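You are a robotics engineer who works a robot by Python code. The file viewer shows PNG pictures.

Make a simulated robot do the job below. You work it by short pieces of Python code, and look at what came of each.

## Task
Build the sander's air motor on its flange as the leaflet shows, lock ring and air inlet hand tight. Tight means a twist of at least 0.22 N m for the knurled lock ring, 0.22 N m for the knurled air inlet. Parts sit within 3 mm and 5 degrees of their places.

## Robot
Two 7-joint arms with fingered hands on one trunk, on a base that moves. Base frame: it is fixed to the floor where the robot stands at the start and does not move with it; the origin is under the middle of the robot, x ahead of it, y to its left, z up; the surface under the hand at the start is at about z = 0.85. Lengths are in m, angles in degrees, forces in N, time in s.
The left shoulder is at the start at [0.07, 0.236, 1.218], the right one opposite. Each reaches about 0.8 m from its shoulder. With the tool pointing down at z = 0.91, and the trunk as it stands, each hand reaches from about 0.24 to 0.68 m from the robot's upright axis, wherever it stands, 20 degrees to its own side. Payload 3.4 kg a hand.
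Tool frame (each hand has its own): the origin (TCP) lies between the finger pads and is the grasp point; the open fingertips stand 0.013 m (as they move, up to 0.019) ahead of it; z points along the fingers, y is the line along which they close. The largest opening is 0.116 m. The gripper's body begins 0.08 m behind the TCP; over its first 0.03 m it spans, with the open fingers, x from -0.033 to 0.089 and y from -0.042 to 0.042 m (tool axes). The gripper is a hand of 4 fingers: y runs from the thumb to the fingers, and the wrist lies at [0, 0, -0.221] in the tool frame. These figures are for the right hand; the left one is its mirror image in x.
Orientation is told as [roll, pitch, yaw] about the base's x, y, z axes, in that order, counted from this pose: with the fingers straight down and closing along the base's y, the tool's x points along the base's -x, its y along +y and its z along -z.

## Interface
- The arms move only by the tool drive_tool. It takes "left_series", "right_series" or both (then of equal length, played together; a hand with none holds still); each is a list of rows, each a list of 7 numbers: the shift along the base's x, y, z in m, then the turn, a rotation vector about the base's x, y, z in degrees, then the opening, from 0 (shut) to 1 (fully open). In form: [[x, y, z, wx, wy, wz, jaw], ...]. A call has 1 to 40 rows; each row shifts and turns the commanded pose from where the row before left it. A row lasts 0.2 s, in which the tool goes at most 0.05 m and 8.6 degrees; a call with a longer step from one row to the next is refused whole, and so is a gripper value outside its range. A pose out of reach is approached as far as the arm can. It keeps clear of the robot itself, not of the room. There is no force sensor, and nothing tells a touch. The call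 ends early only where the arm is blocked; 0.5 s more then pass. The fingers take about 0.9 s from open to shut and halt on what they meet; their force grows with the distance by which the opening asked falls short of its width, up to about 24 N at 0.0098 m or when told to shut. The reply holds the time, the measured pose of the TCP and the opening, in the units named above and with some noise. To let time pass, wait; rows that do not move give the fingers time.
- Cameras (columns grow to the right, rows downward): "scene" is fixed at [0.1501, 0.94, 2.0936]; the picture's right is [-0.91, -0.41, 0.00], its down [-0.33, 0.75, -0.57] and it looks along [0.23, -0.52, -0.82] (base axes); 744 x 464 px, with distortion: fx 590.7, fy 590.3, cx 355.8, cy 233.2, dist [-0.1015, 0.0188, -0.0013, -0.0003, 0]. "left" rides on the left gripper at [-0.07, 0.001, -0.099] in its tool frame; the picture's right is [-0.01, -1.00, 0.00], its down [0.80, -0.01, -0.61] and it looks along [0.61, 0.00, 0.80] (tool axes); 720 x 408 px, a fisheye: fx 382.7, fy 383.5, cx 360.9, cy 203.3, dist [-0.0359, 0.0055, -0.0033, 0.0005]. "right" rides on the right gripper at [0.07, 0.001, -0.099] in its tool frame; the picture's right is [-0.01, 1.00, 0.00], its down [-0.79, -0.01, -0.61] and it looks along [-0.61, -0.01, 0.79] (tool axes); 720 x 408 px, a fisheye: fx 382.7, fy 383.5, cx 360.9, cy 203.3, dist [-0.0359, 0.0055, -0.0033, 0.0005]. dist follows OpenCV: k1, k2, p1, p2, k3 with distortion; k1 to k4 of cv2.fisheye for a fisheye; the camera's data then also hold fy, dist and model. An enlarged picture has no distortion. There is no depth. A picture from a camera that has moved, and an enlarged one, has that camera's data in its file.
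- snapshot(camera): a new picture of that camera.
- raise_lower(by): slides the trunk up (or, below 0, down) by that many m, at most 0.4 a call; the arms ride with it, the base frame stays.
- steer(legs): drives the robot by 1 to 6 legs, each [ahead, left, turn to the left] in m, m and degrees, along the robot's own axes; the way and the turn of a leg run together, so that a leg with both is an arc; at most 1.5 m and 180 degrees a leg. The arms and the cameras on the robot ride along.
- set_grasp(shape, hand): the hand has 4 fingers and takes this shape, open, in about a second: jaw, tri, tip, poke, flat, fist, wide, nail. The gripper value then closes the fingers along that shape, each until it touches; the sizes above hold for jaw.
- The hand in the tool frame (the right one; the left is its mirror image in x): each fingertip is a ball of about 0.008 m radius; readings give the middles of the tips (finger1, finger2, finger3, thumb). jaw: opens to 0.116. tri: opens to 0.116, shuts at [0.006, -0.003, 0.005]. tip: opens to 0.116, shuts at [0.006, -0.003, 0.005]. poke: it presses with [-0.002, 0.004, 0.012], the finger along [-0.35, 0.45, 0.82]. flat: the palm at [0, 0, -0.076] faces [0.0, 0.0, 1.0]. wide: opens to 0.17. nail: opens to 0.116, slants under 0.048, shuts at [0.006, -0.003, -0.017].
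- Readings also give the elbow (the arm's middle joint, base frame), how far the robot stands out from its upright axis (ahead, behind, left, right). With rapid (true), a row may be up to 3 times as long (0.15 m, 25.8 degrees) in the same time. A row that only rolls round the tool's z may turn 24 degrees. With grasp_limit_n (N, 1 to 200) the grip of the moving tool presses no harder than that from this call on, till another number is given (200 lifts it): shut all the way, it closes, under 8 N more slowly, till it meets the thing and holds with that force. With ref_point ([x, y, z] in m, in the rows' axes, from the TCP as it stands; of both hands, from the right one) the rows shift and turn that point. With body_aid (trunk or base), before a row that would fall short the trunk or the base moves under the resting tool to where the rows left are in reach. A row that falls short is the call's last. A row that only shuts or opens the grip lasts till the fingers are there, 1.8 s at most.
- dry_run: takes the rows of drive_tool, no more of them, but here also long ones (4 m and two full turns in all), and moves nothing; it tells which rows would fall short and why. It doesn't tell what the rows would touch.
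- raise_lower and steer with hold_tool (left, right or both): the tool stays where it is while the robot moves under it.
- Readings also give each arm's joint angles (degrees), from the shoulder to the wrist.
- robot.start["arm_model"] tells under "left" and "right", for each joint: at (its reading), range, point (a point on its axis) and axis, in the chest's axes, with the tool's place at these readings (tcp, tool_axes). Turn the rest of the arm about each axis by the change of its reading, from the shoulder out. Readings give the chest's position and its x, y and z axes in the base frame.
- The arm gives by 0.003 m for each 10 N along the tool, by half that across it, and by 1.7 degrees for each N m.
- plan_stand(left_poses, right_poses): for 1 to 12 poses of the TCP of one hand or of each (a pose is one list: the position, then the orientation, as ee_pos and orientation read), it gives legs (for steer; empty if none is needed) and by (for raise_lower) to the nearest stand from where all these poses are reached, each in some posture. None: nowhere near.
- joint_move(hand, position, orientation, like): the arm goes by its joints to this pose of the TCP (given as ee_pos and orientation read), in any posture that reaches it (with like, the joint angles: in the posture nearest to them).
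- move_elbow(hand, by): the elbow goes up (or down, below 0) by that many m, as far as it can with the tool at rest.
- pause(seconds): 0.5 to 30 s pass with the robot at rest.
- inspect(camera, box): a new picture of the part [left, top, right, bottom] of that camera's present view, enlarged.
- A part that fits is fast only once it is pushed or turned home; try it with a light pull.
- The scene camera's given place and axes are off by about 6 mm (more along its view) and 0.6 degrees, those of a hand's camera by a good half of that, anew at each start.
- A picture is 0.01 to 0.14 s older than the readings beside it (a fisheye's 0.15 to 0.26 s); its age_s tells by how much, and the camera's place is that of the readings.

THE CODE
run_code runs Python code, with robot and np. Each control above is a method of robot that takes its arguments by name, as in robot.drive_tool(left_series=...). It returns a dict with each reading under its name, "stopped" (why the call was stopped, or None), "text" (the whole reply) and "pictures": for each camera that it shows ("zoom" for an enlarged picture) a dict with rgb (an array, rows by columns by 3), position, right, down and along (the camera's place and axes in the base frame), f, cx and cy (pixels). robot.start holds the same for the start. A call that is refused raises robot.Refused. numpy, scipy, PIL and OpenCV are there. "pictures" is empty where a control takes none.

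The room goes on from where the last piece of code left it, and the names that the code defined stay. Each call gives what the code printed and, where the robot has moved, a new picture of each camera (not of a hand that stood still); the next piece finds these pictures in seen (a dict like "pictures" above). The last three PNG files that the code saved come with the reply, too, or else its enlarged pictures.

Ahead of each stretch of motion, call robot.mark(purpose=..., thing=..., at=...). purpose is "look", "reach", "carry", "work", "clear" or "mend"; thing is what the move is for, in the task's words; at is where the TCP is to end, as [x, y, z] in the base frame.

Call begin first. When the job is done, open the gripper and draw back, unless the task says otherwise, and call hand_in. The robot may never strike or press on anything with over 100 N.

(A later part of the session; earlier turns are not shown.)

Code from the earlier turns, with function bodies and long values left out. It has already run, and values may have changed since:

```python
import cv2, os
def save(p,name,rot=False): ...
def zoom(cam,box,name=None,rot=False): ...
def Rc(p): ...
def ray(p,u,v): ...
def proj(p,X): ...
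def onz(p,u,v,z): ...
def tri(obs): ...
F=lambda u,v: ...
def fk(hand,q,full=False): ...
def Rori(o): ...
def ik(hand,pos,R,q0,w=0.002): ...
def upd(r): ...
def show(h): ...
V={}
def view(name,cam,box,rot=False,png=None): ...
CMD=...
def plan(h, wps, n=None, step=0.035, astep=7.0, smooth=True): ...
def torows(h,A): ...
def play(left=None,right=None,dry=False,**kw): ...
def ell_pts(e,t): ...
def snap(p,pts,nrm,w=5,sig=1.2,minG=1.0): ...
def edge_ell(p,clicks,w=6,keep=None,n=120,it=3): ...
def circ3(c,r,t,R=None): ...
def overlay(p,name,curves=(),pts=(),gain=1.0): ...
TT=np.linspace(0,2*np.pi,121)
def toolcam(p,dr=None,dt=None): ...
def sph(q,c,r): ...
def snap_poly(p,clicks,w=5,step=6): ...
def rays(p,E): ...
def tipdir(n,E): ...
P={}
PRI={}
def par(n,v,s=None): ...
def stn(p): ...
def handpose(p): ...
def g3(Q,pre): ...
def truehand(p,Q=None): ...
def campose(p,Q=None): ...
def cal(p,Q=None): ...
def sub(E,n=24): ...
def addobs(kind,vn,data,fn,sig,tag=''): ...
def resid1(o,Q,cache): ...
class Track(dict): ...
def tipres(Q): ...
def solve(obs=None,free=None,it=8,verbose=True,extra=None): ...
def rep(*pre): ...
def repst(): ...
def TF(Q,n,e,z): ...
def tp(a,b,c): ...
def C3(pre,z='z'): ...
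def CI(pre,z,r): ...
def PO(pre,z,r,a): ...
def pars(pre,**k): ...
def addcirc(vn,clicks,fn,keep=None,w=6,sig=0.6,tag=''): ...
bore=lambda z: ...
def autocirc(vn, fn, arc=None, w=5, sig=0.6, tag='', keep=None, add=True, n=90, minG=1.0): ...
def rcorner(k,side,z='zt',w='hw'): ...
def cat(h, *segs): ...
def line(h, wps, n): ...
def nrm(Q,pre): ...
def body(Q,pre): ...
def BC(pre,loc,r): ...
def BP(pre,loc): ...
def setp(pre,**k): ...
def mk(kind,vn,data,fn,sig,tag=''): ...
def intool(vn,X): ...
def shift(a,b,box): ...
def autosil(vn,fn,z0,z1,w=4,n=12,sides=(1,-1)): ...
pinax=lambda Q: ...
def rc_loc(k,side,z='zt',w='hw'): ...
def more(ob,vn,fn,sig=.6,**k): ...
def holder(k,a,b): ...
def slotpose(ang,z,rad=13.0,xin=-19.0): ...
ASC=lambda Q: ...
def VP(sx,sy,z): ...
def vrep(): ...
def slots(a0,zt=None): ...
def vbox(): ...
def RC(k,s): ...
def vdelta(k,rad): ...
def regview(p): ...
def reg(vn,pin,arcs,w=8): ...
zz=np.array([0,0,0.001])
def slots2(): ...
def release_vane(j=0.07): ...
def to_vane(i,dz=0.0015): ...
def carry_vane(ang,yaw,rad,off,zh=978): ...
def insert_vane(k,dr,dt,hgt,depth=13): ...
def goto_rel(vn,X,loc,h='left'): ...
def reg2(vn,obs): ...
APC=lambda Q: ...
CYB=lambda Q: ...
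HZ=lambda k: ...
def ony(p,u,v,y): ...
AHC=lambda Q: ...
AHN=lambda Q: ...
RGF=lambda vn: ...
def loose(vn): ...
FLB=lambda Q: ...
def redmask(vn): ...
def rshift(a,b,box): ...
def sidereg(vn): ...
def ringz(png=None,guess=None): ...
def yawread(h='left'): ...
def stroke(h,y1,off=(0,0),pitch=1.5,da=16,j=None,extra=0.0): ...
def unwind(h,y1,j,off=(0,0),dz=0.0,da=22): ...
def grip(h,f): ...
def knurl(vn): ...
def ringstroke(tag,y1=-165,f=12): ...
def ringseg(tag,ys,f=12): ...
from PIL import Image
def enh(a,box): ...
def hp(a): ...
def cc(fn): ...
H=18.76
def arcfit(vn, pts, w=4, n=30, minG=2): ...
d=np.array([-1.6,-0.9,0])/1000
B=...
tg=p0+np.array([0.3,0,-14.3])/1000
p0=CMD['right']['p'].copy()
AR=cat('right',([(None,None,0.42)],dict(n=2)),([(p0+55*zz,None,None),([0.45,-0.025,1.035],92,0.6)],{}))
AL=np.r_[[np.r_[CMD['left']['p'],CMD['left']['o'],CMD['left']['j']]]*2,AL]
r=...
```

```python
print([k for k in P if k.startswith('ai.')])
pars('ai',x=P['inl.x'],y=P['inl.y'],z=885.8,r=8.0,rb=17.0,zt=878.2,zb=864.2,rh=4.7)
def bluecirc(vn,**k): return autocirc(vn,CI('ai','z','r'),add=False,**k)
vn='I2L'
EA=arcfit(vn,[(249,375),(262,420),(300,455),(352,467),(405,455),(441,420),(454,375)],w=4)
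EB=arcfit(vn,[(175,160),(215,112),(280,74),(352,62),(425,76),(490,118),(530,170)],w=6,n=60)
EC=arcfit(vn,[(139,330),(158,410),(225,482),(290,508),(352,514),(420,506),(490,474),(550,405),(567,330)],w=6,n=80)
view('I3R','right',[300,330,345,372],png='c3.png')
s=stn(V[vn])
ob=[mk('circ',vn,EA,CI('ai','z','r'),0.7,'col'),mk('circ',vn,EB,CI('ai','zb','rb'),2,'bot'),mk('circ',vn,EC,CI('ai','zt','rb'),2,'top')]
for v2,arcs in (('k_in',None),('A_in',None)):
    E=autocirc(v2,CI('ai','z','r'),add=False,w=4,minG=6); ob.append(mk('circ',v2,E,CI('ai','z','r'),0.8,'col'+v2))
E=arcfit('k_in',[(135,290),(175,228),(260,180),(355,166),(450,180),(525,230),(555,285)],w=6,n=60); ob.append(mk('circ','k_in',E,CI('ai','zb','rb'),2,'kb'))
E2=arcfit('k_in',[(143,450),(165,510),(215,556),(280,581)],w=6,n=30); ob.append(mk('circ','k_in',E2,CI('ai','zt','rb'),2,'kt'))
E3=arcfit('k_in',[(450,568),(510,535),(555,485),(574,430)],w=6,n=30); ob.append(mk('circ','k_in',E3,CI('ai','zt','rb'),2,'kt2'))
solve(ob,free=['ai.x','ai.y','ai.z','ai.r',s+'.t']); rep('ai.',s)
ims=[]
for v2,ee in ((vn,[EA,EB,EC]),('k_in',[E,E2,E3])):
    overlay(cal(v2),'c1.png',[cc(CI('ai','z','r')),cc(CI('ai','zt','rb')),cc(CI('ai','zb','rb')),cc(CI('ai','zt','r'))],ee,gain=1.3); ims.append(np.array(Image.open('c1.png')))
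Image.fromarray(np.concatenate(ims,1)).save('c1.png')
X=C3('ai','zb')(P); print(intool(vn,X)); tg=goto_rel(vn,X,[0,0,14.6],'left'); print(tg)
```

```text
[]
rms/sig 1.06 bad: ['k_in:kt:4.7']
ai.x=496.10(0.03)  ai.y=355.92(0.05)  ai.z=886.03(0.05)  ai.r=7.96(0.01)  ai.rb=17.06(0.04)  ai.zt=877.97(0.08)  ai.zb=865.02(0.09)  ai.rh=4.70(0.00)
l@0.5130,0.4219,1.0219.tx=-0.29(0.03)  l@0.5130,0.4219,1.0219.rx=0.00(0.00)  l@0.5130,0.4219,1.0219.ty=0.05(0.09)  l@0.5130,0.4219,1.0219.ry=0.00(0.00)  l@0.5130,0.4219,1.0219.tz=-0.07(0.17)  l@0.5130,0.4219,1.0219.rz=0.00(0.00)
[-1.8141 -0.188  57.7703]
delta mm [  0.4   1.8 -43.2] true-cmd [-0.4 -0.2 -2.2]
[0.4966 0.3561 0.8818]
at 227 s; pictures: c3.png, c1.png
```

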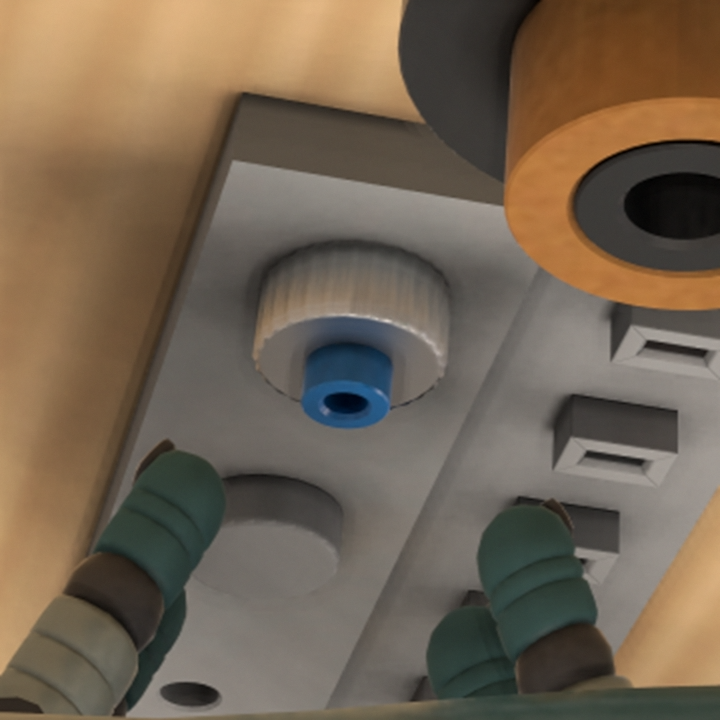

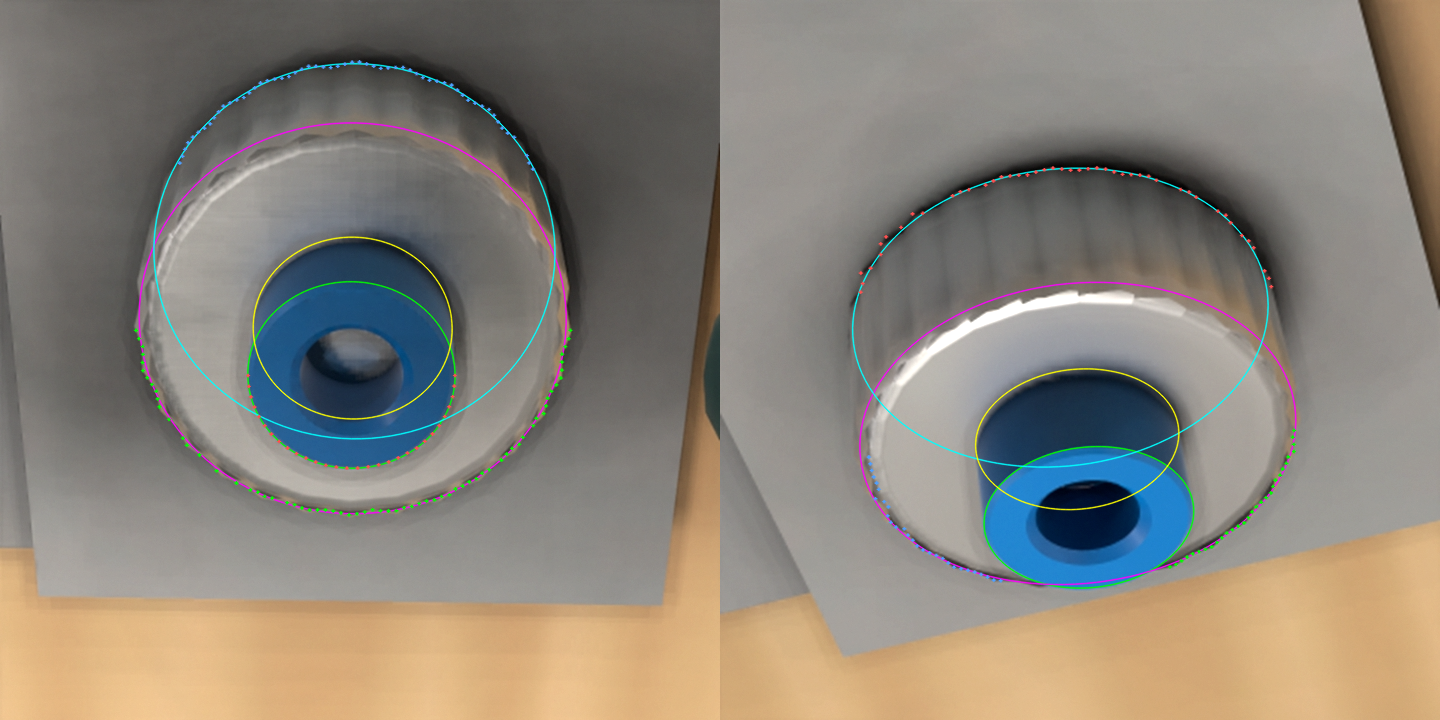

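```python
tg=np.array([0.4966,0.3560,0.8810])
robot.mark(purpose='reach',thing='air inlet',at=[float(x) for x in tg])
r=play(cat('left',([(tg,None,0.31)],dict(n=3)),([(None,None,0)],{})),grasp_limit_n=10)
p=view('I4L','left',[265,105,455,295],png='c1.png'); view('I4R','right',[290,320,355,385],png='c2.png')
```

```text
left [0.4959, 0.3578, 0.8796] [0.3, -0.2, 75.8] gap 0.013 q [66.9, 70.6, -87.9, 124.6, -107.7, 78.7, 41.5] t 229.7
   tips [[-0.0187, 0.0099, 0.0043], [0.0193, 0.0146, 0.0034], [0.0186, -0.0149, 0.0046], [-0.0185, -0.0111, 0.0032]] chest [0.1287, 0.0993, 1.2158]
   cmd [0.4966 0.356  0.881 ] [ 0.   0.  75.5] err mm [-0.7  1.8 -1.4]
["left joints allow a turn about the tool's z of: [210.0, -130.0]"]
at 230 s; pictures: scene, left, c1.png, c2.png
```

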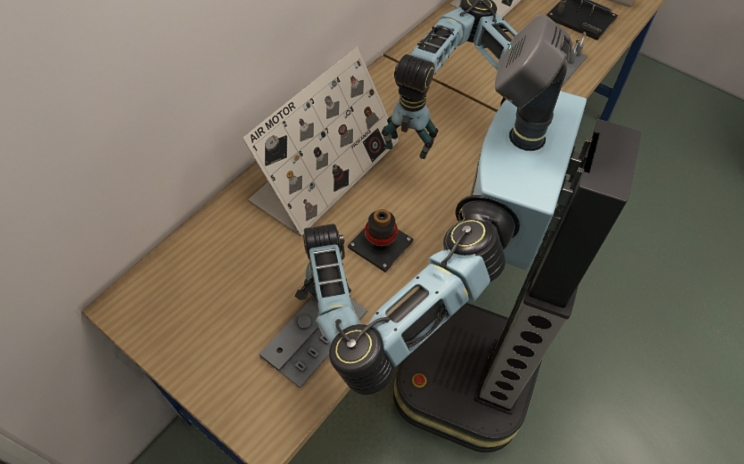

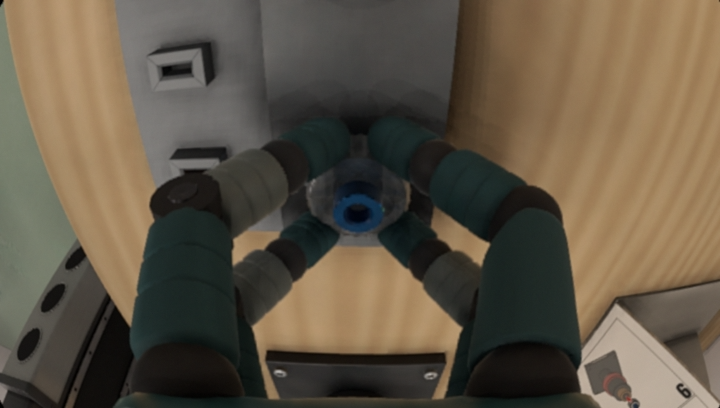

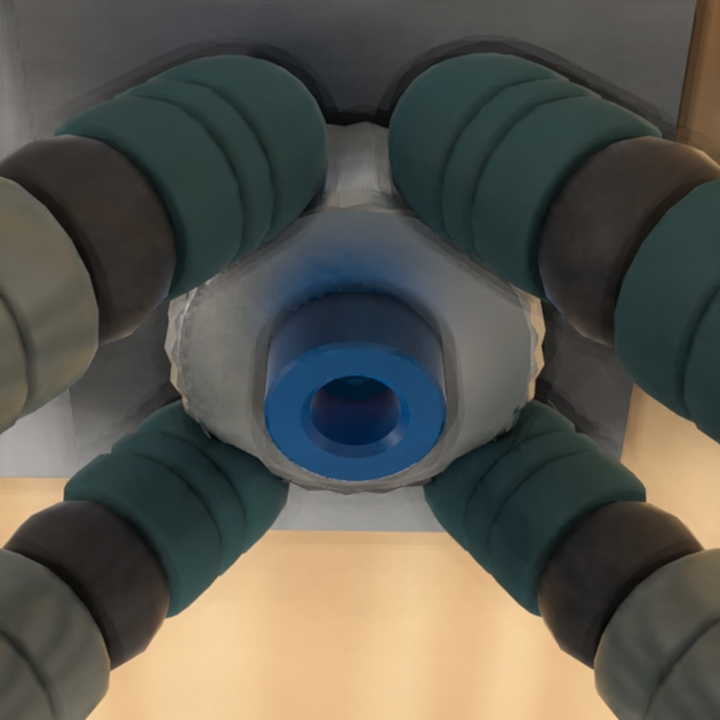

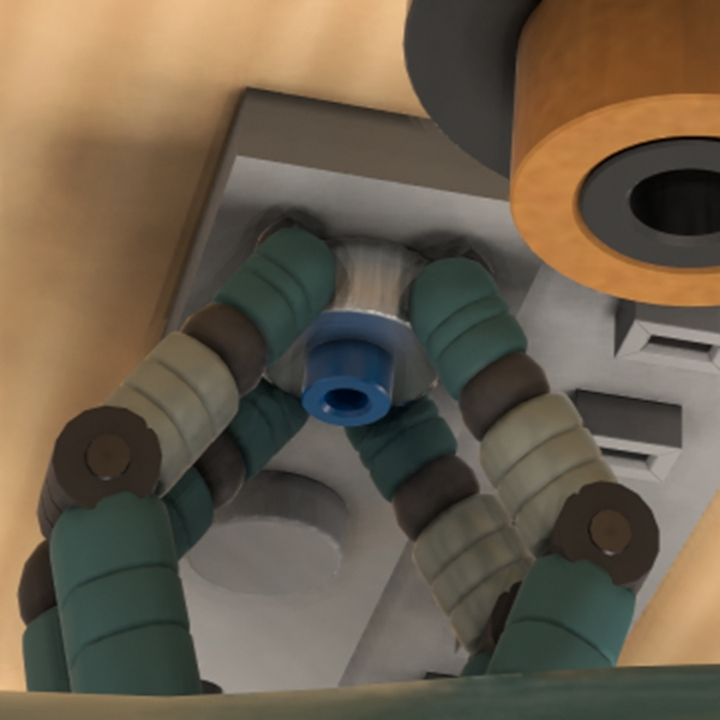

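```python
p0=CMD['left']['p'].copy()
B=cat('left',([(p0+22*zz,None,None)],dict(n=2)),([(p0+60*zz,84,None),([0.478,0.29,1.014],118,None),([0.4445,0.157,1.014],160,None)],dict(astep=8)))
print(B.round(3))
r=play(B,dry=True)
if 'every row' in r['text']:
    robot.mark(purpose='carry',thing='air inlet',at=[0.4445,0.157,0.99])
    r=play(B)
    view('I5L','left',[275,95,445,265],png='c1.png'); view('I5R','right',[318,298,412,392],png='c2.png')
```

```text
[[  0.497   0.356   0.892   0.      0.     75.5     0.   ]
 [  0.497   0.356   0.903   0.      0.     75.5     0.   ]
 [  0.497   0.356   0.922   0.      0.     79.639   0.   ]
 [  0.495   0.349   0.947   0.      0.     87.327   0.   ]
 [  0.491   0.335   0.965   0.      0.     95.017   0.   ]
 [  0.486   0.32    0.981   0.      0.    102.708   0.   ]
 [  0.482   0.303   0.995   0.      0.    110.398   0.   ]
 [  0.477   0.285   1.005   0.      0.    118.088   0.   ]
 [  0.472   0.264   1.012   0.      0.    125.778   0.   ]
 [  0.466   0.241   1.014   0.      0.    133.469   0.   ]
 [  0.46    0.217   1.014   0.      0.    141.159   0.   ]
 [  0.453   0.192   1.014   0.      0.    148.849   0.   ]
 [  0.447   0.168   1.014   0.      0.    156.539   0.   ]
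 [  0.444   0.157   1.014   0.      0.    160.      0.   ]]
every row is in reach
left [0.443, 0.1572, 1.0123] [0.1, -0.5, 160.4] gap 0.0124 q [82.0, 32.4, -79.0, 128.3, -90.8, 99.5, 165.5] t 233.2
   tips [[-0.0195, 0.0093, 0.0033], [0.0196, 0.0128, 0.0042], [0.0186, -0.0149, 0.0046], [-0.0186, -0.0104, 0.0029]] chest [0.1286, 0.0988, 1.2154]
   cmd [0.4445 0.157  1.014 ] [  0.   0. 160.] err mm [-1.5  0.2 -1.7]
["left joints allow a turn about the tool's z of: [330.0, -10.0]"]
at 233 s; pictures: scene, left, c1.png, c2.png
```

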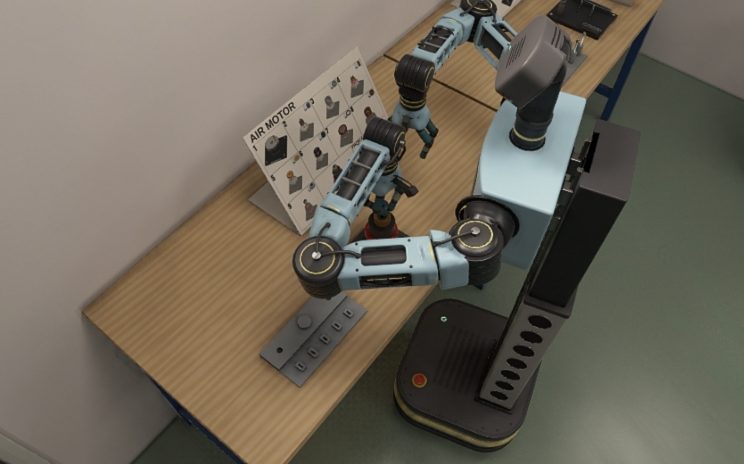

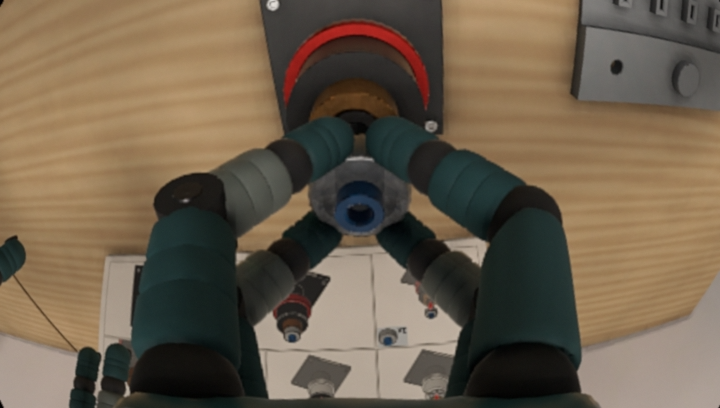

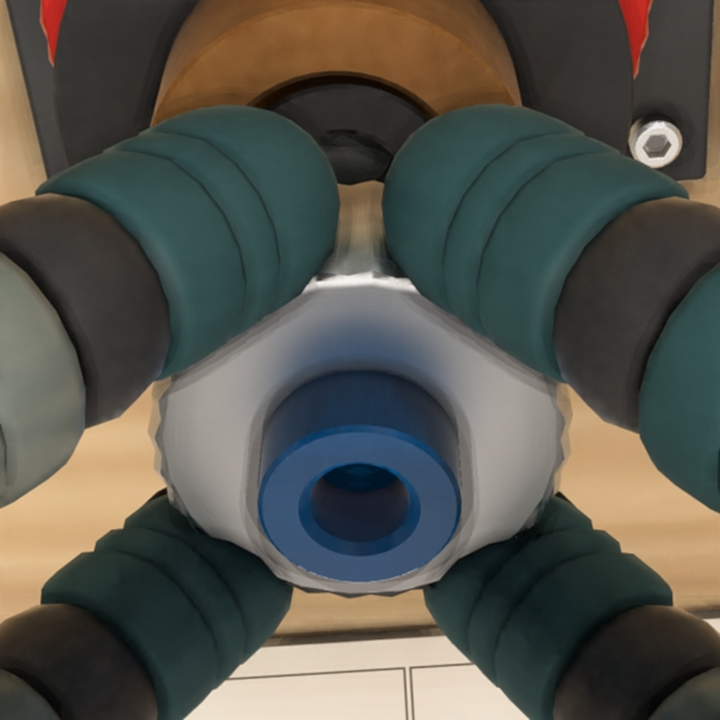

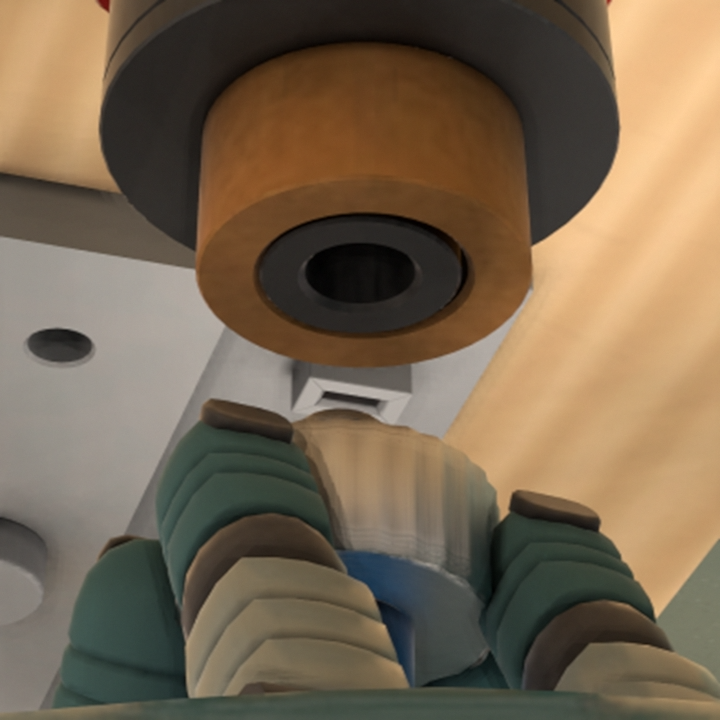

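```python
view('I6L','left',[275,5,445,175]); view('I6R','right',[340,338,396,394])
for vn in ('I5L','I6L','I5R','I6R'): loose(vn)
t,R=truehand(V['I5L']); c=t*1000+R@np.array([1.5,0,14.3])
pars('hin',x=c[0],y=c[1],z=c[2],nx=0,ny=0,a=0); par('ai.L',7.2,2); par('ai.rs',6.0,0.5)
HB=14.3; HC=21.7
STUB=lambda Q:(lambda c,R:(c-R[:,2]*Q['ai.L'],Q['ai.rs'],R[:,2]))(*body(Q,'hin'))
AHB=lambda Q:(AHN(Q)[0],Q['ho.rh'])
def inlcurves(): return [cc(AHC),cc(AHN),cc(AHB),cc(BC('hin',[0,0,HC],'ai.r')),cc(BC('hin',[0,0,HB-0.7],'ai.rb')),cc(BC('hin',[0,0,0.7],'ai.rb')),cc(STUB)]
def sheet(vns,name,pts=None,gain=1.5,curves=None):
    ims=[]
    for vn in vns:
        overlay(cal(vn),name,inlcurves() if curves is None else curves,[] if pts is None else list(pts.get(vn,{}).values()),gain=gain); ims.append(cv2.resize(np.array(Image.open(name)),(720,720)) )
    Image.fromarray(np.concatenate(ims,1)).save(name)
sheet(['I5L','I6L'],'c1.png'); sheet(['I5R','I6R'],'c2.png',gain=1.2)
Image.fromarray(np.concatenate([V['I6L']['rgb'],V['I6R']['rgb']],1)).save('c3.png')
```

```text
at 233 s; pictures: c1.png, c2.png, c3.png
```

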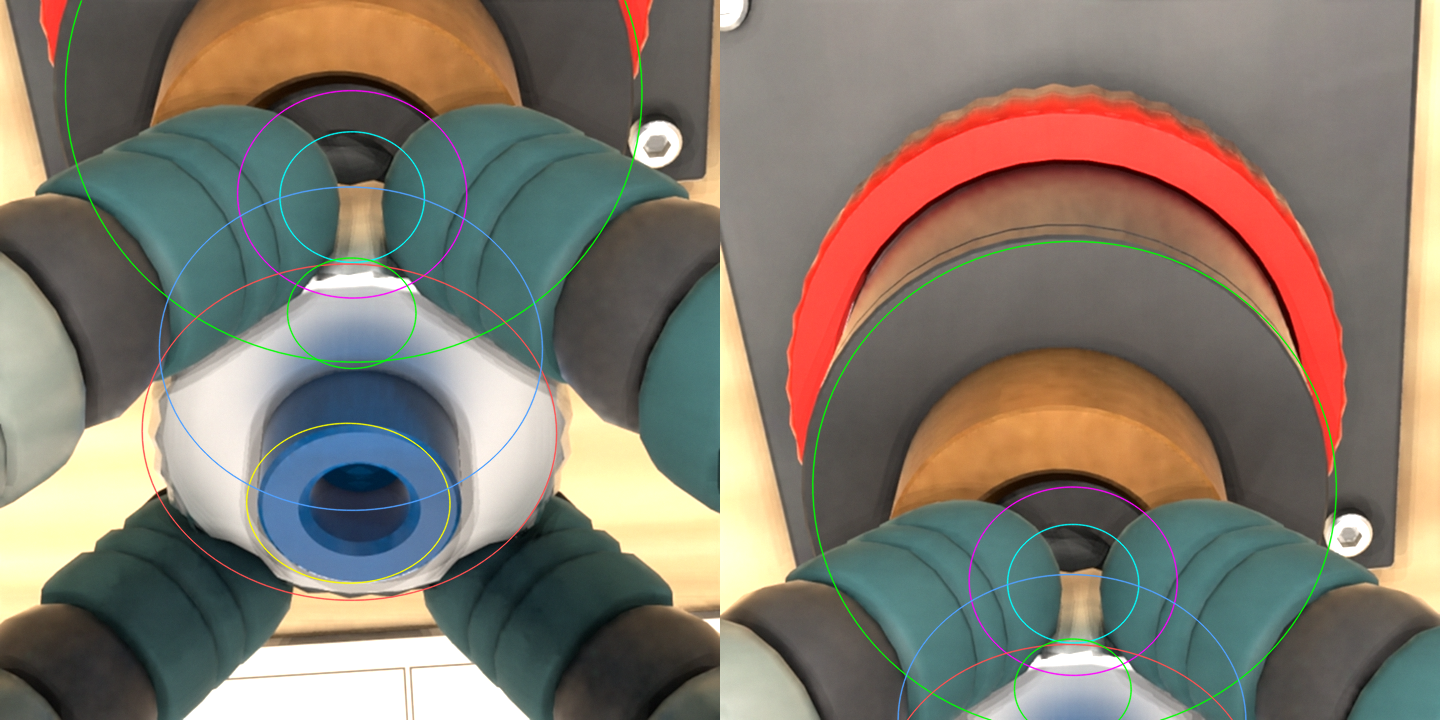

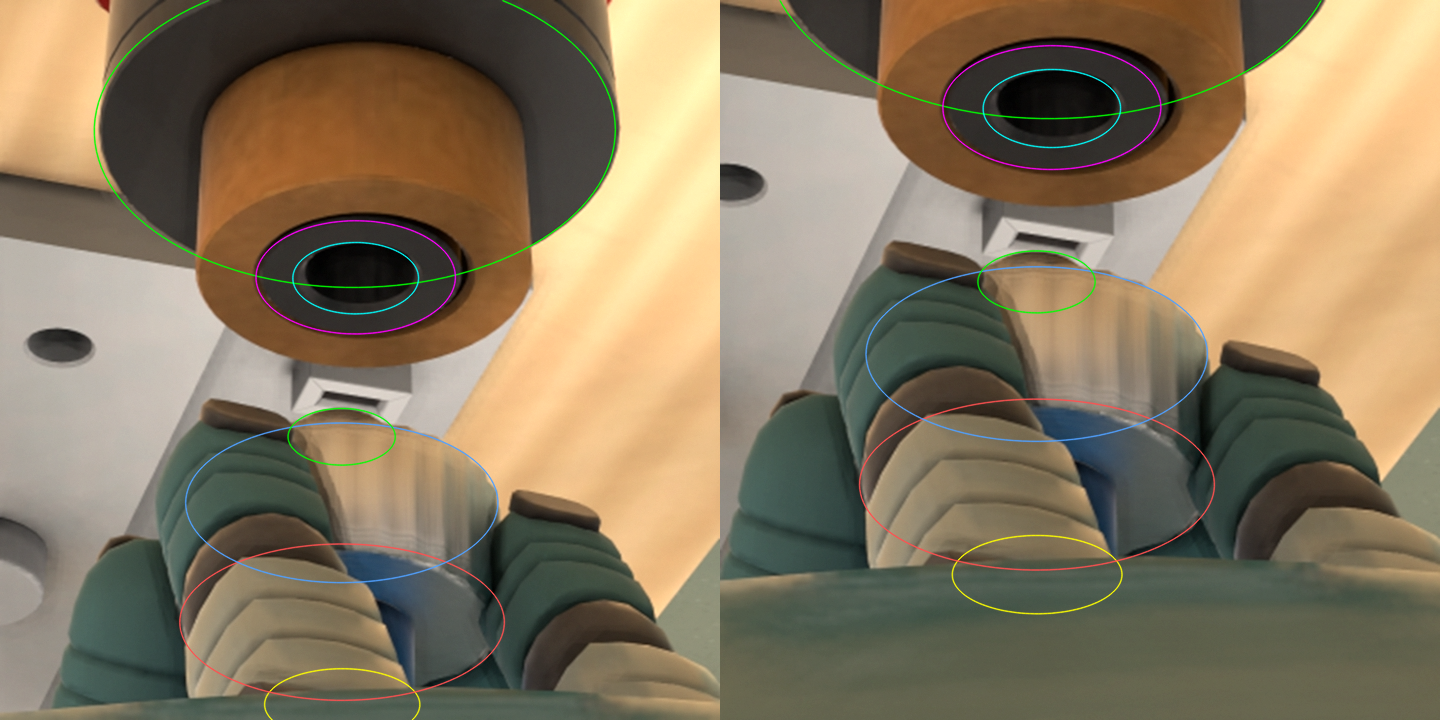

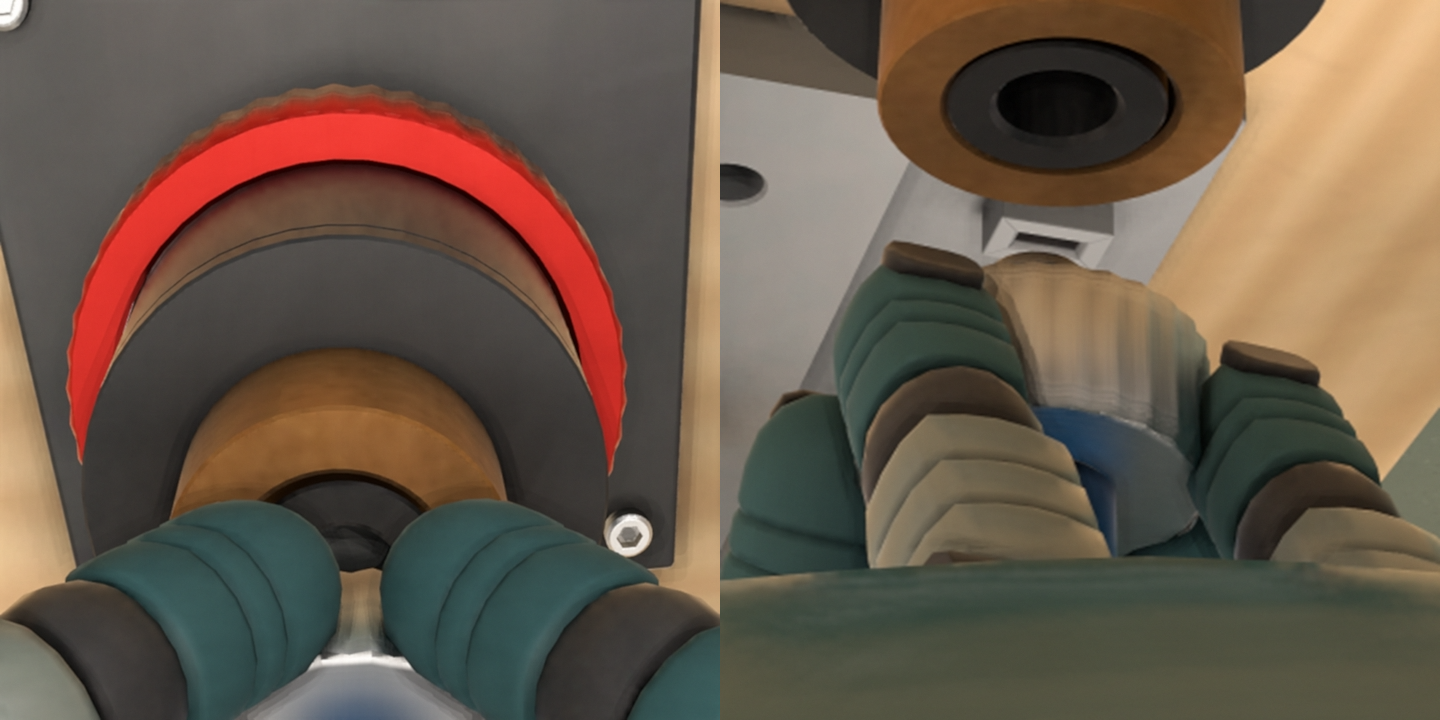

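```python
e={}
e['I5L']={'col':arcfit('I5L',[(259,505),(272,545),(310,574),(360,582),(410,573),(447,543),(461,503)],w=4),
 'ch':edge_ell(V['I5L'],[(298,505),(315,472),(358,459),(402,472),(419,505),(402,540),(358,554),(315,540)],w=3)[0],
 'base':arcfit('I5L',[(280,400),(315,377),(360,369),(405,377),(440,400)],w=4),
 'bl':arcfit('I5L',[(153,400),(150,430),(155,465),(168,495)],w=7,n=24),'br':arcfit('I5L',[(568,400),(571,430),(567,465),(555,495)],w=7,n=24),
 'bf':arcfit('I5L',[(295,588),(325,594),(360,597),(395,594),(420,589)],w=6,n=24),
 'bn':arcfit('I5L',[(342,183),(360,182),(380,182)],w=4,n=8),
 'nk':arcfit('I5L',[(270,111),(300,92),(342,84),(385,92),(420,113)],w=4)}
e['I6L']={'h':arcfit('I6L',[(82,480),(92,415),(130,335),(220,262),(345,237),(470,262),(560,340),(600,420),(608,490)],w=4,n=50)}
e['I5R']={'h':np.r_[arcfit('I5R',[(100,140),(112,185),(145,222),(190,250)],n=14),arcfit('I5R',[(535,243),(580,212),(610,170),(620,125)],n=14)],
 'nk':arcfit('I5R',[(275,302),(310,323),(360,331),(410,323),(448,302)],w=3),
 'bore':edge_ell(V['I5R'],[(306,272),(325,250),(360,243),(398,250),(416,272),(398,295),(360,303),(325,295)],w=3)[0]}
e['I6R']={'stub':arcfit('I6R',[(285,263),(300,255),(320,252),(340,255),(355,263)],w=3,n=14),
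 'bn':arcfit('I6R',[(365,268),(400,274),(440,292),(470,318),(488,350)],w=5,n=30),
 'tn':arcfit('I6R',[(322,406),(360,408),(400,417),(440,436)],w=4,n=20)}
par('ai.rch',4.7,0.5); par('ho.rbore',6.3,0.5)
ob=[mk('circ','I5L',e['I5L']['col'],BC('hin',[0,0,HC-0.2],'ai.r'),0.7,'col'),mk('circ','I5L',sub(e['I5L']['ch']),BC('hin',[0,0,HC],'ai.rch'),0.8,'ch'),
 mk('circ','I5L',e['I5L']['base'],BC('hin',[0,0,HB],'ai.r'),1.5,'base')]+[mk('circ','I5L',e['I5L'][k],BC('hin',[0,0,HB-0.7],'ai.rb'),2.5,k) for k in('bl','br','bf')]+[
 mk('circ','I5L',e['I5L']['bn'],BC('hin',[0,0,0.7],'ai.rb'),2,'bn'),mk('circ','I5L',e['I5L']['nk'],AHN,1.5,'nk'),
 mk('circ','I6L',e['I6L']['h'],AHC,1.2,'h'),mk('circ','I5R',e['I5R']['h'],AHC,1.0,'hR'),mk('circ','I5R',e['I5R']['nk'],AHN,1.2,'nkR'),
 mk('circ','I5R',sub(e['I5R']['bore']),lambda Q:(AHN(Q)[0]-[0,0,0.5],Q['ho.rbore']),1.5,'bore'),
 mk('circ','I6R',e['I6R']['stub'],STUB,1.0,'stub'),mk('circ','I6R',e['I6R']['bn'],BC('hin',[0,0,0.7],'ai.rb'),2,'bnR'),mk('circ','I6R',e['I6R']['tn'],BC('hin',[0,0,HB],16.4),2,'tnR')]
sL,sR=stn(V['I5L']),stn(V['I5R']); print(sL,stn(V['I6L']),sR,stn(V['I6R']))
solve(ob,free=['hin.x','hin.y','hin.z','hin.n','ai.L','ai.rs','ai.rch','ho.rbore',sL,sR]); rep('hin.','ai.','ho.rb',sL,sR)
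sheet(['I5L','I6L'],'c1.png',e); sheet(['I5R','I6R'],'c2.png',e,gain=1.2)
print('stub to bore',AHN(P)[0]-STUB(P)[0],'in tool',intool('I5L',C3('hin')(P)),'n',body(P,'hin')[1][:,2]); t,R=truehand(V['I5L']); print(t*1000-CMD['left']['p']*1000,R[:,2])
```

```text
l@0.3784,0.1805,1.1129 l@0.3784,0.1805,1.1129 r@0.4517,-0.0975,1.1334 r@0.4517,-0.0975,1.1334
rms/sig 1.11 bad: ['I5L:col:1.2']
hin.x=445.98(0.07)  hin.y=159.10(0.07)  hin.z=998.44(0.07)  hin.nx=2.11(0.16)  hin.ny=-1.11(0.18)  hin.a=0.00(0.00)
ai.x=496.10(0.03)  ai.y=355.92(0.05)  ai.z=886.03(0.05)  ai.r=7.96(0.01)  ai.rb=17.06(0.04)  ai.zt=877.97(0.08)  ai.zb=865.02(0.09)  ai.rh=4.70(0.00)  ai.L=7.48(0.25)  ai.rs=5.25(0.36)  ai.rch=4.81(0.02)
ho.rb=35.19(0.09)  ho.rbore=6.48(0.05)
l@0.3784,0.1805,1.1129.tx=1.33(0.06)  l@0.3784,0.1805,1.1129.rx=0.11(0.05)  l@0.3784,0.1805,1.1129.ty=0.49(0.05)  l@0.3784,0.1805,1.1129.ry=-0.02(0.05)  l@0.3784,0.1805,1.1129.tz=-1.37(0.10)  l@0.3784,0.1805,1.1129.rz=-0.01(0.15)
r@0.4517,-0.0975,1.1334.tx=0.75(0.48)  r@0.4517,-0.0975,1.1334.rx=-0.03(0.04)  r@0.4517,-0.0975,1.1334.ty=-0.39(0.38)  r@0.4517,-0.0975,1.1334.ry=0.07(0.04)  r@0.4517,-0.0975,1.1334.tz=0.62(0.27)  r@0.4517,-0.0975,1.1334.rz=-0.00(0.15)
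stub to bore [ -2.0821  -1.4612 -18.99  ] in tool [ 0.4122 -0.9566 13.6803] n [ 0.0369 -0.0193  0.9991]
[ 0.8502  1.3071 -1.8789] [-0.0057  0.0022 -1.    ]
at 233 s; pictures: c1.png, c2.png
```

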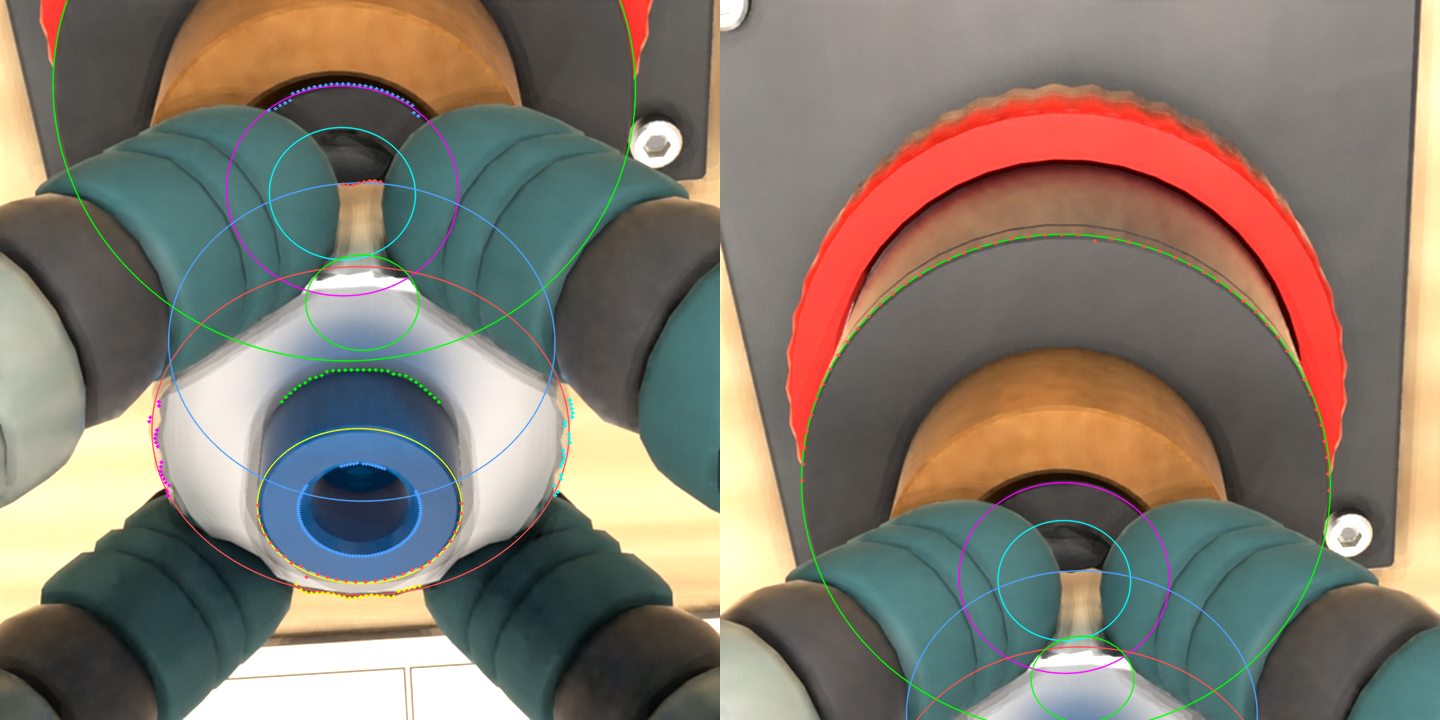

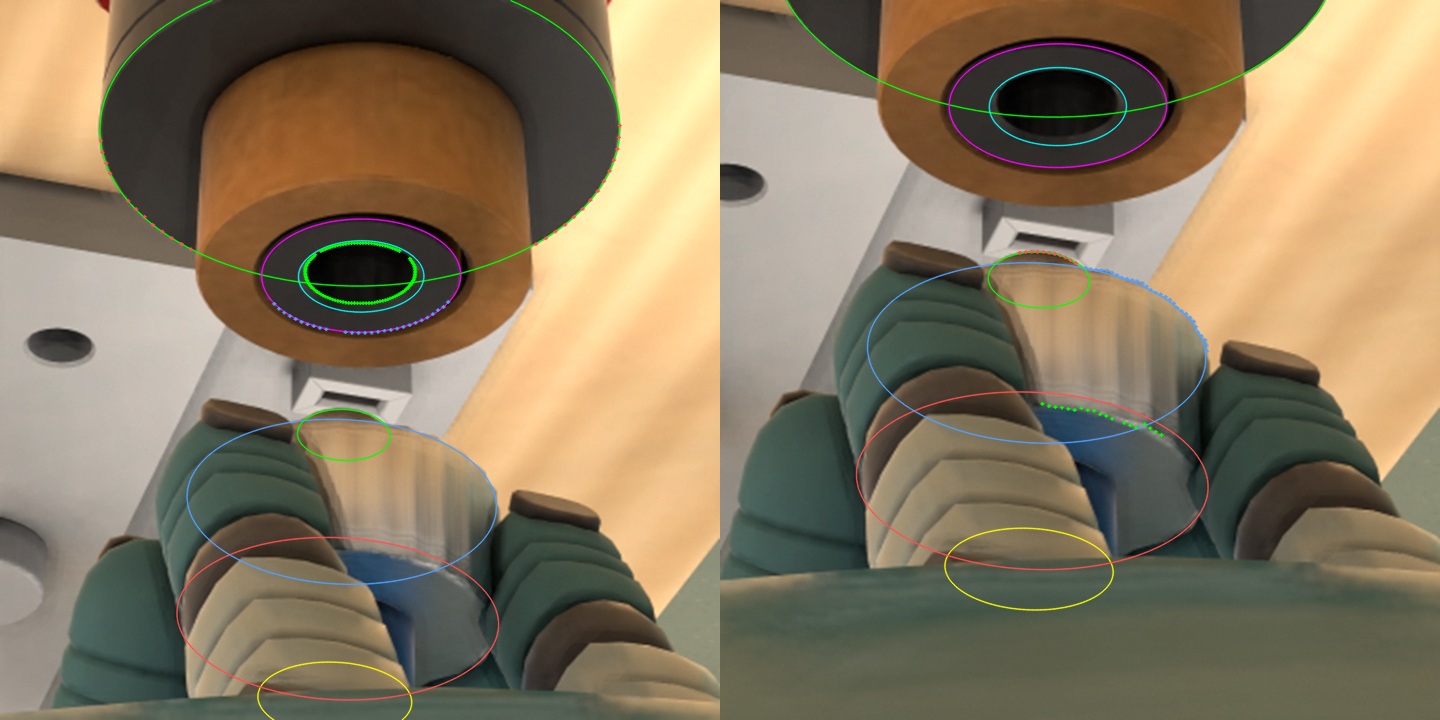

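```python
view('I7L','left',[322,170,398,246]); loose('I7L')
overlay(cal('I7L'),'c1.png',[cc(BC('hin',[0,0,HC],'ai.r')),cc(BC('hin',[0,0,HC],'ai.rch')),cc(BC('hin',[0,0,HB],'ai.r')),cc(BC('hin',[0,0,HB-0.7],'ai.rb'))],gain=1.5)
a=np.array(Image.open('c1.png')); Image.fromarray(np.concatenate([a,np.clip(V['I7L']['rgb']*1.5,0,255).astype(np.uint8)],1)).save('c1.png')
# the same model, as it sat in the tool when the inlet stood in the tray
def carry(pre,va,vb,new):
    ta,Ra=truehand(V[va]); tb,Rb=truehand(V[vb]); c,R=body(P,pre); c2=tb*1000+Rb@Ra.T@(c-ta*1000); n=Rb@Ra.T@R[:,2]
    pars(new,x=0,y=0,z=0,nx=0,ny=0,a=0); setp(new,x=c2[0],y=c2[1],z=c2[2],nx=np.degrees(n[0]/n[2]),ny=np.degrees(n[1]/n[2]),a=0)
loose('I4L'); carry('hin','I5L','I4L','hi0'); rep('hi0.')
overlay(cal('I4L'),'c2.png',[cc(BC('hi0',[0,0,HC],'ai.r')),cc(BC('hi0',[0,0,HC],'ai.rch')),cc(BC('hi0',[0,0,HB],'ai.r')),cc(BC('hi0',[0,0,HB-0.7],'ai.rb')),cc(BC('hi0',[0,0,0.7],'ai.rb'))],gain=1.5)
```

```text
hi0.x=497.37(0.00)  hi0.y=356.17(0.00)  hi0.z=865.01(0.00)  hi0.nx=-0.59(0.00)  hi0.ny=-2.02(0.00)  hi0.a=0.00(0.00)
at 233 s; pictures: c1.png, c2.png
```

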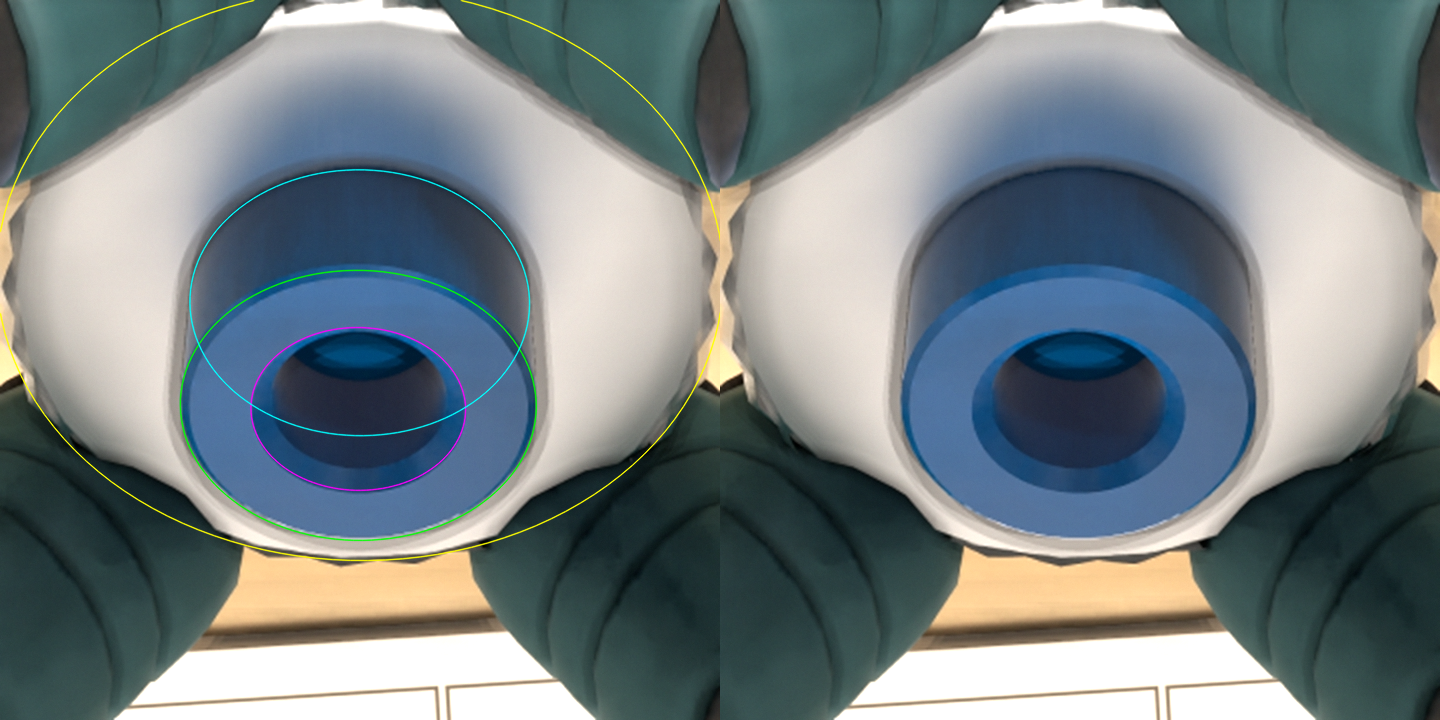

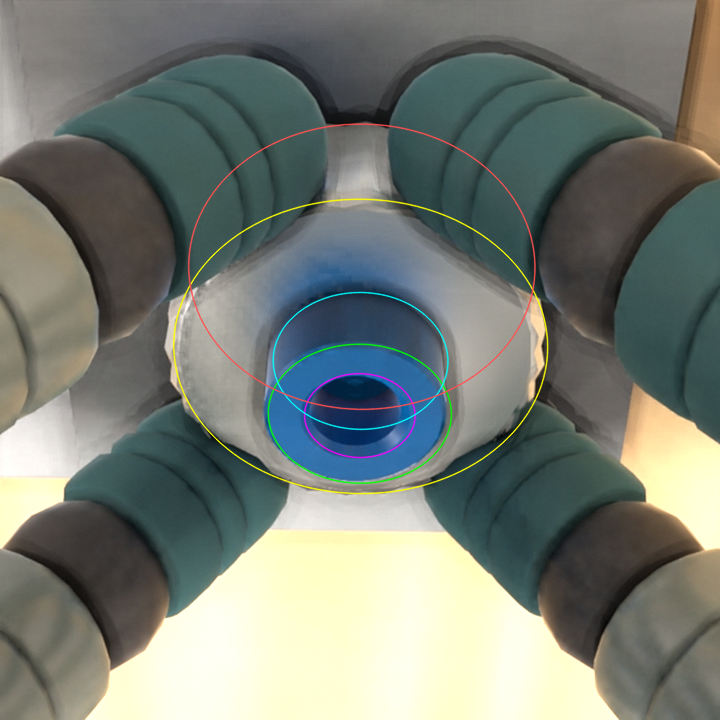

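```python
e['I7L']={'top':edge_ell(V['I7L'],[(189,405),(235,315),(358,277),(482,315),(529,405),(480,495),(358,536),(238,495)],w=3,keep=lambda x,y:y<450)[0],
 'ch':edge_ell(V['I7L'],[(252,410),(283,352),(358,329),(433,352),(465,410),(433,468),(358,492),(283,468)],w=3,keep=lambda x,y:y>375)[0],
 'base':arcfit('I7L',[(225,215),(285,179),(360,167),(435,179),(497,215)],w=4),
 'bf':arcfit('I7L',[(255,549),(300,558),(360,562),(420,558),(465,549)],w=8,n=40)}
e['I2L']={'col':EA,'bot':EB,'top':EC,'ch':edge_ell(V['I2L'],[(291,373),(308,338),(352,322),(395,338),(412,373),(395,412),(352,430),(308,412)],w=3,keep=lambda x,y:y>350)[0],
 'base':arcfit('I2L',[(275,277),(310,250),(352,241),(395,250),(430,277)],w=3)}
par('ai.hc',21.7,1); par('ai.hb',14.3,1); par('ai.rt',7.6,0.5); par('ai.h0',0.7,0.5)
def BCv(pre,z,dz,r):
    def f(Q):
        c,R=body(Q,pre); return c+R[:,2]*((Q[z] if z else 0)+dz),(Q[r] if isinstance(r,str) else r),R[:,2]
    return f
pars('hit',x=P['ai.x'],y=P['ai.y'],z=864.3,nx=0,ny=0,a=0)
s2=stn(V['I2L'])
def inlobs(vn,ee,pre):
    M={'col':(BCv(pre,'ai.hc',-0.4,'ai.r'),0.8),'ch':(BCv(pre,'ai.hc',0,'ai.rch'),0.8),'base':(BCv(pre,'ai.hb',0,'ai.r'),1.5),'stub':(STUB,1.0),'tn':(BCv(pre,'ai.hb',0,16.4),2.5)}
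    M['top']=(BCv(pre,'ai.hc',0,'ai.rt'),0.8) if vn!='I2L' else (BCv(pre,'ai.hb',-0.7,'ai.rb'),2.5)
    for k in('bl','br','bf'): M[k]=(BCv(pre,'ai.hb',-0.7,'ai.rb'),2.5 if vn!='I7L' else 4)
    for k in('bn','bot'): M[k]=(BCv(pre,'ai.h0',0,'ai.rb'),2)
    M.update(h=(AHC,1.1),nk=(AHN,1.4),bore=(lambda Q:(AHN(Q)[0]-[0,0,0.5],Q['ho.rbore']),1.5))
    return [mk('circ',vn,sub(E,30),M[k][0],M[k][1],k) for k,E in ee.items() if len(E)>2]
e['I5L']['ch']=e['I5L']['ch'][e['I5L']['ch'][:,1]>485]
ob=sum([inlobs(vn,e[vn],'hin') for vn in('I5L','I6L','I7L','I5R','I6R')],[])+inlobs('I2L',e['I2L'],'hit')
PRI['hin.nx']=(0,0.7); PRI['hin.ny']=(0,0.7)
solve(ob,free=['hin.x','hin.y','hin.z','hin.n','ai.L','ai.rs','ai.rch','ai.hc','ai.hb','ai.rt','hit.x','hit.y',s2+'.tz',sL,sR]); rep('hin.','ai.',s2+'.tz')
d=AHN(P)[0]-STUB(P)[0]
print('stub to bore',d,'in tool',intool('I5L',C3('hin')(P)),'n',body(P,'hin')[1][:,2])
```

```text
rms/sig 0.81 bad: ['I5L:col:1.3']
hin.x=446.20(0.06)  hin.y=159.06(0.06)  hin.z=998.21(0.08)  hin.nx=1.37(0.11)  hin.ny=-0.81(0.11)  hin.a=0.00(0.00)
ai.x=496.10(0.03)  ai.y=355.92(0.05)  ai.z=886.03(0.05)  ai.r=7.96(0.01)  ai.rb=17.06(0.04)  ai.zt=877.97(0.08)  ai.zb=865.02(0.09)  ai.rh=4.70(0.00)  ai.L=7.09(0.23)  ai.rs=5.54(0.33)  ai.rch=4.79(0.01)  ai.hc=22.47(0.07)  ai.hb=14.58(0.06)  ai.rt=7.60(0.01)  ai.h0=0.70(0.00)
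l@0.5130,0.4219,1.0219.tz=0.84(0.17)
stub to bore [ -2.4088  -1.3793 -19.1457] in tool [ 0.8083 -0.971  14.4957] n [ 0.0239 -0.0141  0.9996]
at 233 s; pictures: none, as the robot has not moved
```

```python
p0=CMD['left']['p'].copy(); tg=p0+np.array([-2.4,-1.4,-16.5])/1000
robot.mark(purpose='carry',thing='air inlet',at=[float(x) for x in tg])
r=play(plan('left',[(tg,None,None)],n=3))
view('J1L','left',[275,95,445,265]); view('J2L','left',[265,15,455,205]); view('J1R','right',[318,288,412,382])
for vn in('J1L','J2L','J1R'): loose(vn)
carry('hin','I5L','J1L','hj')
STUBp=lambda pre:(lambda Q:(lambda c,R:(c-R[:,2]*Q['ai.L'],Q['ai.rs'],R[:,2]))(*body(Q,pre)))
def icv(pre): return [cc(AHC),cc(AHN),cc(AHB),cc(BCv(pre,'ai.hc',-0.4,'ai.r')),cc(BCv(pre,'ai.hb',-0.7,'ai.rb')),cc(BCv(pre,'ai.h0',0,'ai.rb')),cc(STUBp(pre))]
sheet(['J1L','J2L'],'c1.png',curves=icv('hj')); sheet(['J1R'],'c2.png',curves=icv('hj'),gain=1.2)
a=np.array(Image.open('c2.png')); Image.fromarray(np.concatenate([a,V['J1R']['rgb']],1)).save('c2.png')
```

```text
left [0.4412, 0.1553, 0.9959] [0.2, -0.5, 160.1] gap 0.0124 q [80.2, 32.4, -81.0, 128.6, -93.8, 98.0, 165.5] t 234.7
   tips [[-0.0195, 0.0093, 0.0033], [0.0196, 0.0128, 0.0042], [0.0186, -0.0149, 0.0046], [-0.0186, -0.0104, 0.0029]] chest [0.1286, 0.0987, 1.2154]
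   cmd [0.4421 0.1556 0.9975] [  0.   0. 160.] err mm [-0.9 -0.3 -1.6]
["left joints allow a turn about the tool's z of: [330.0, -10.0]"]
at 235 s; pictures: scene, left, c1.png, c2.png
```

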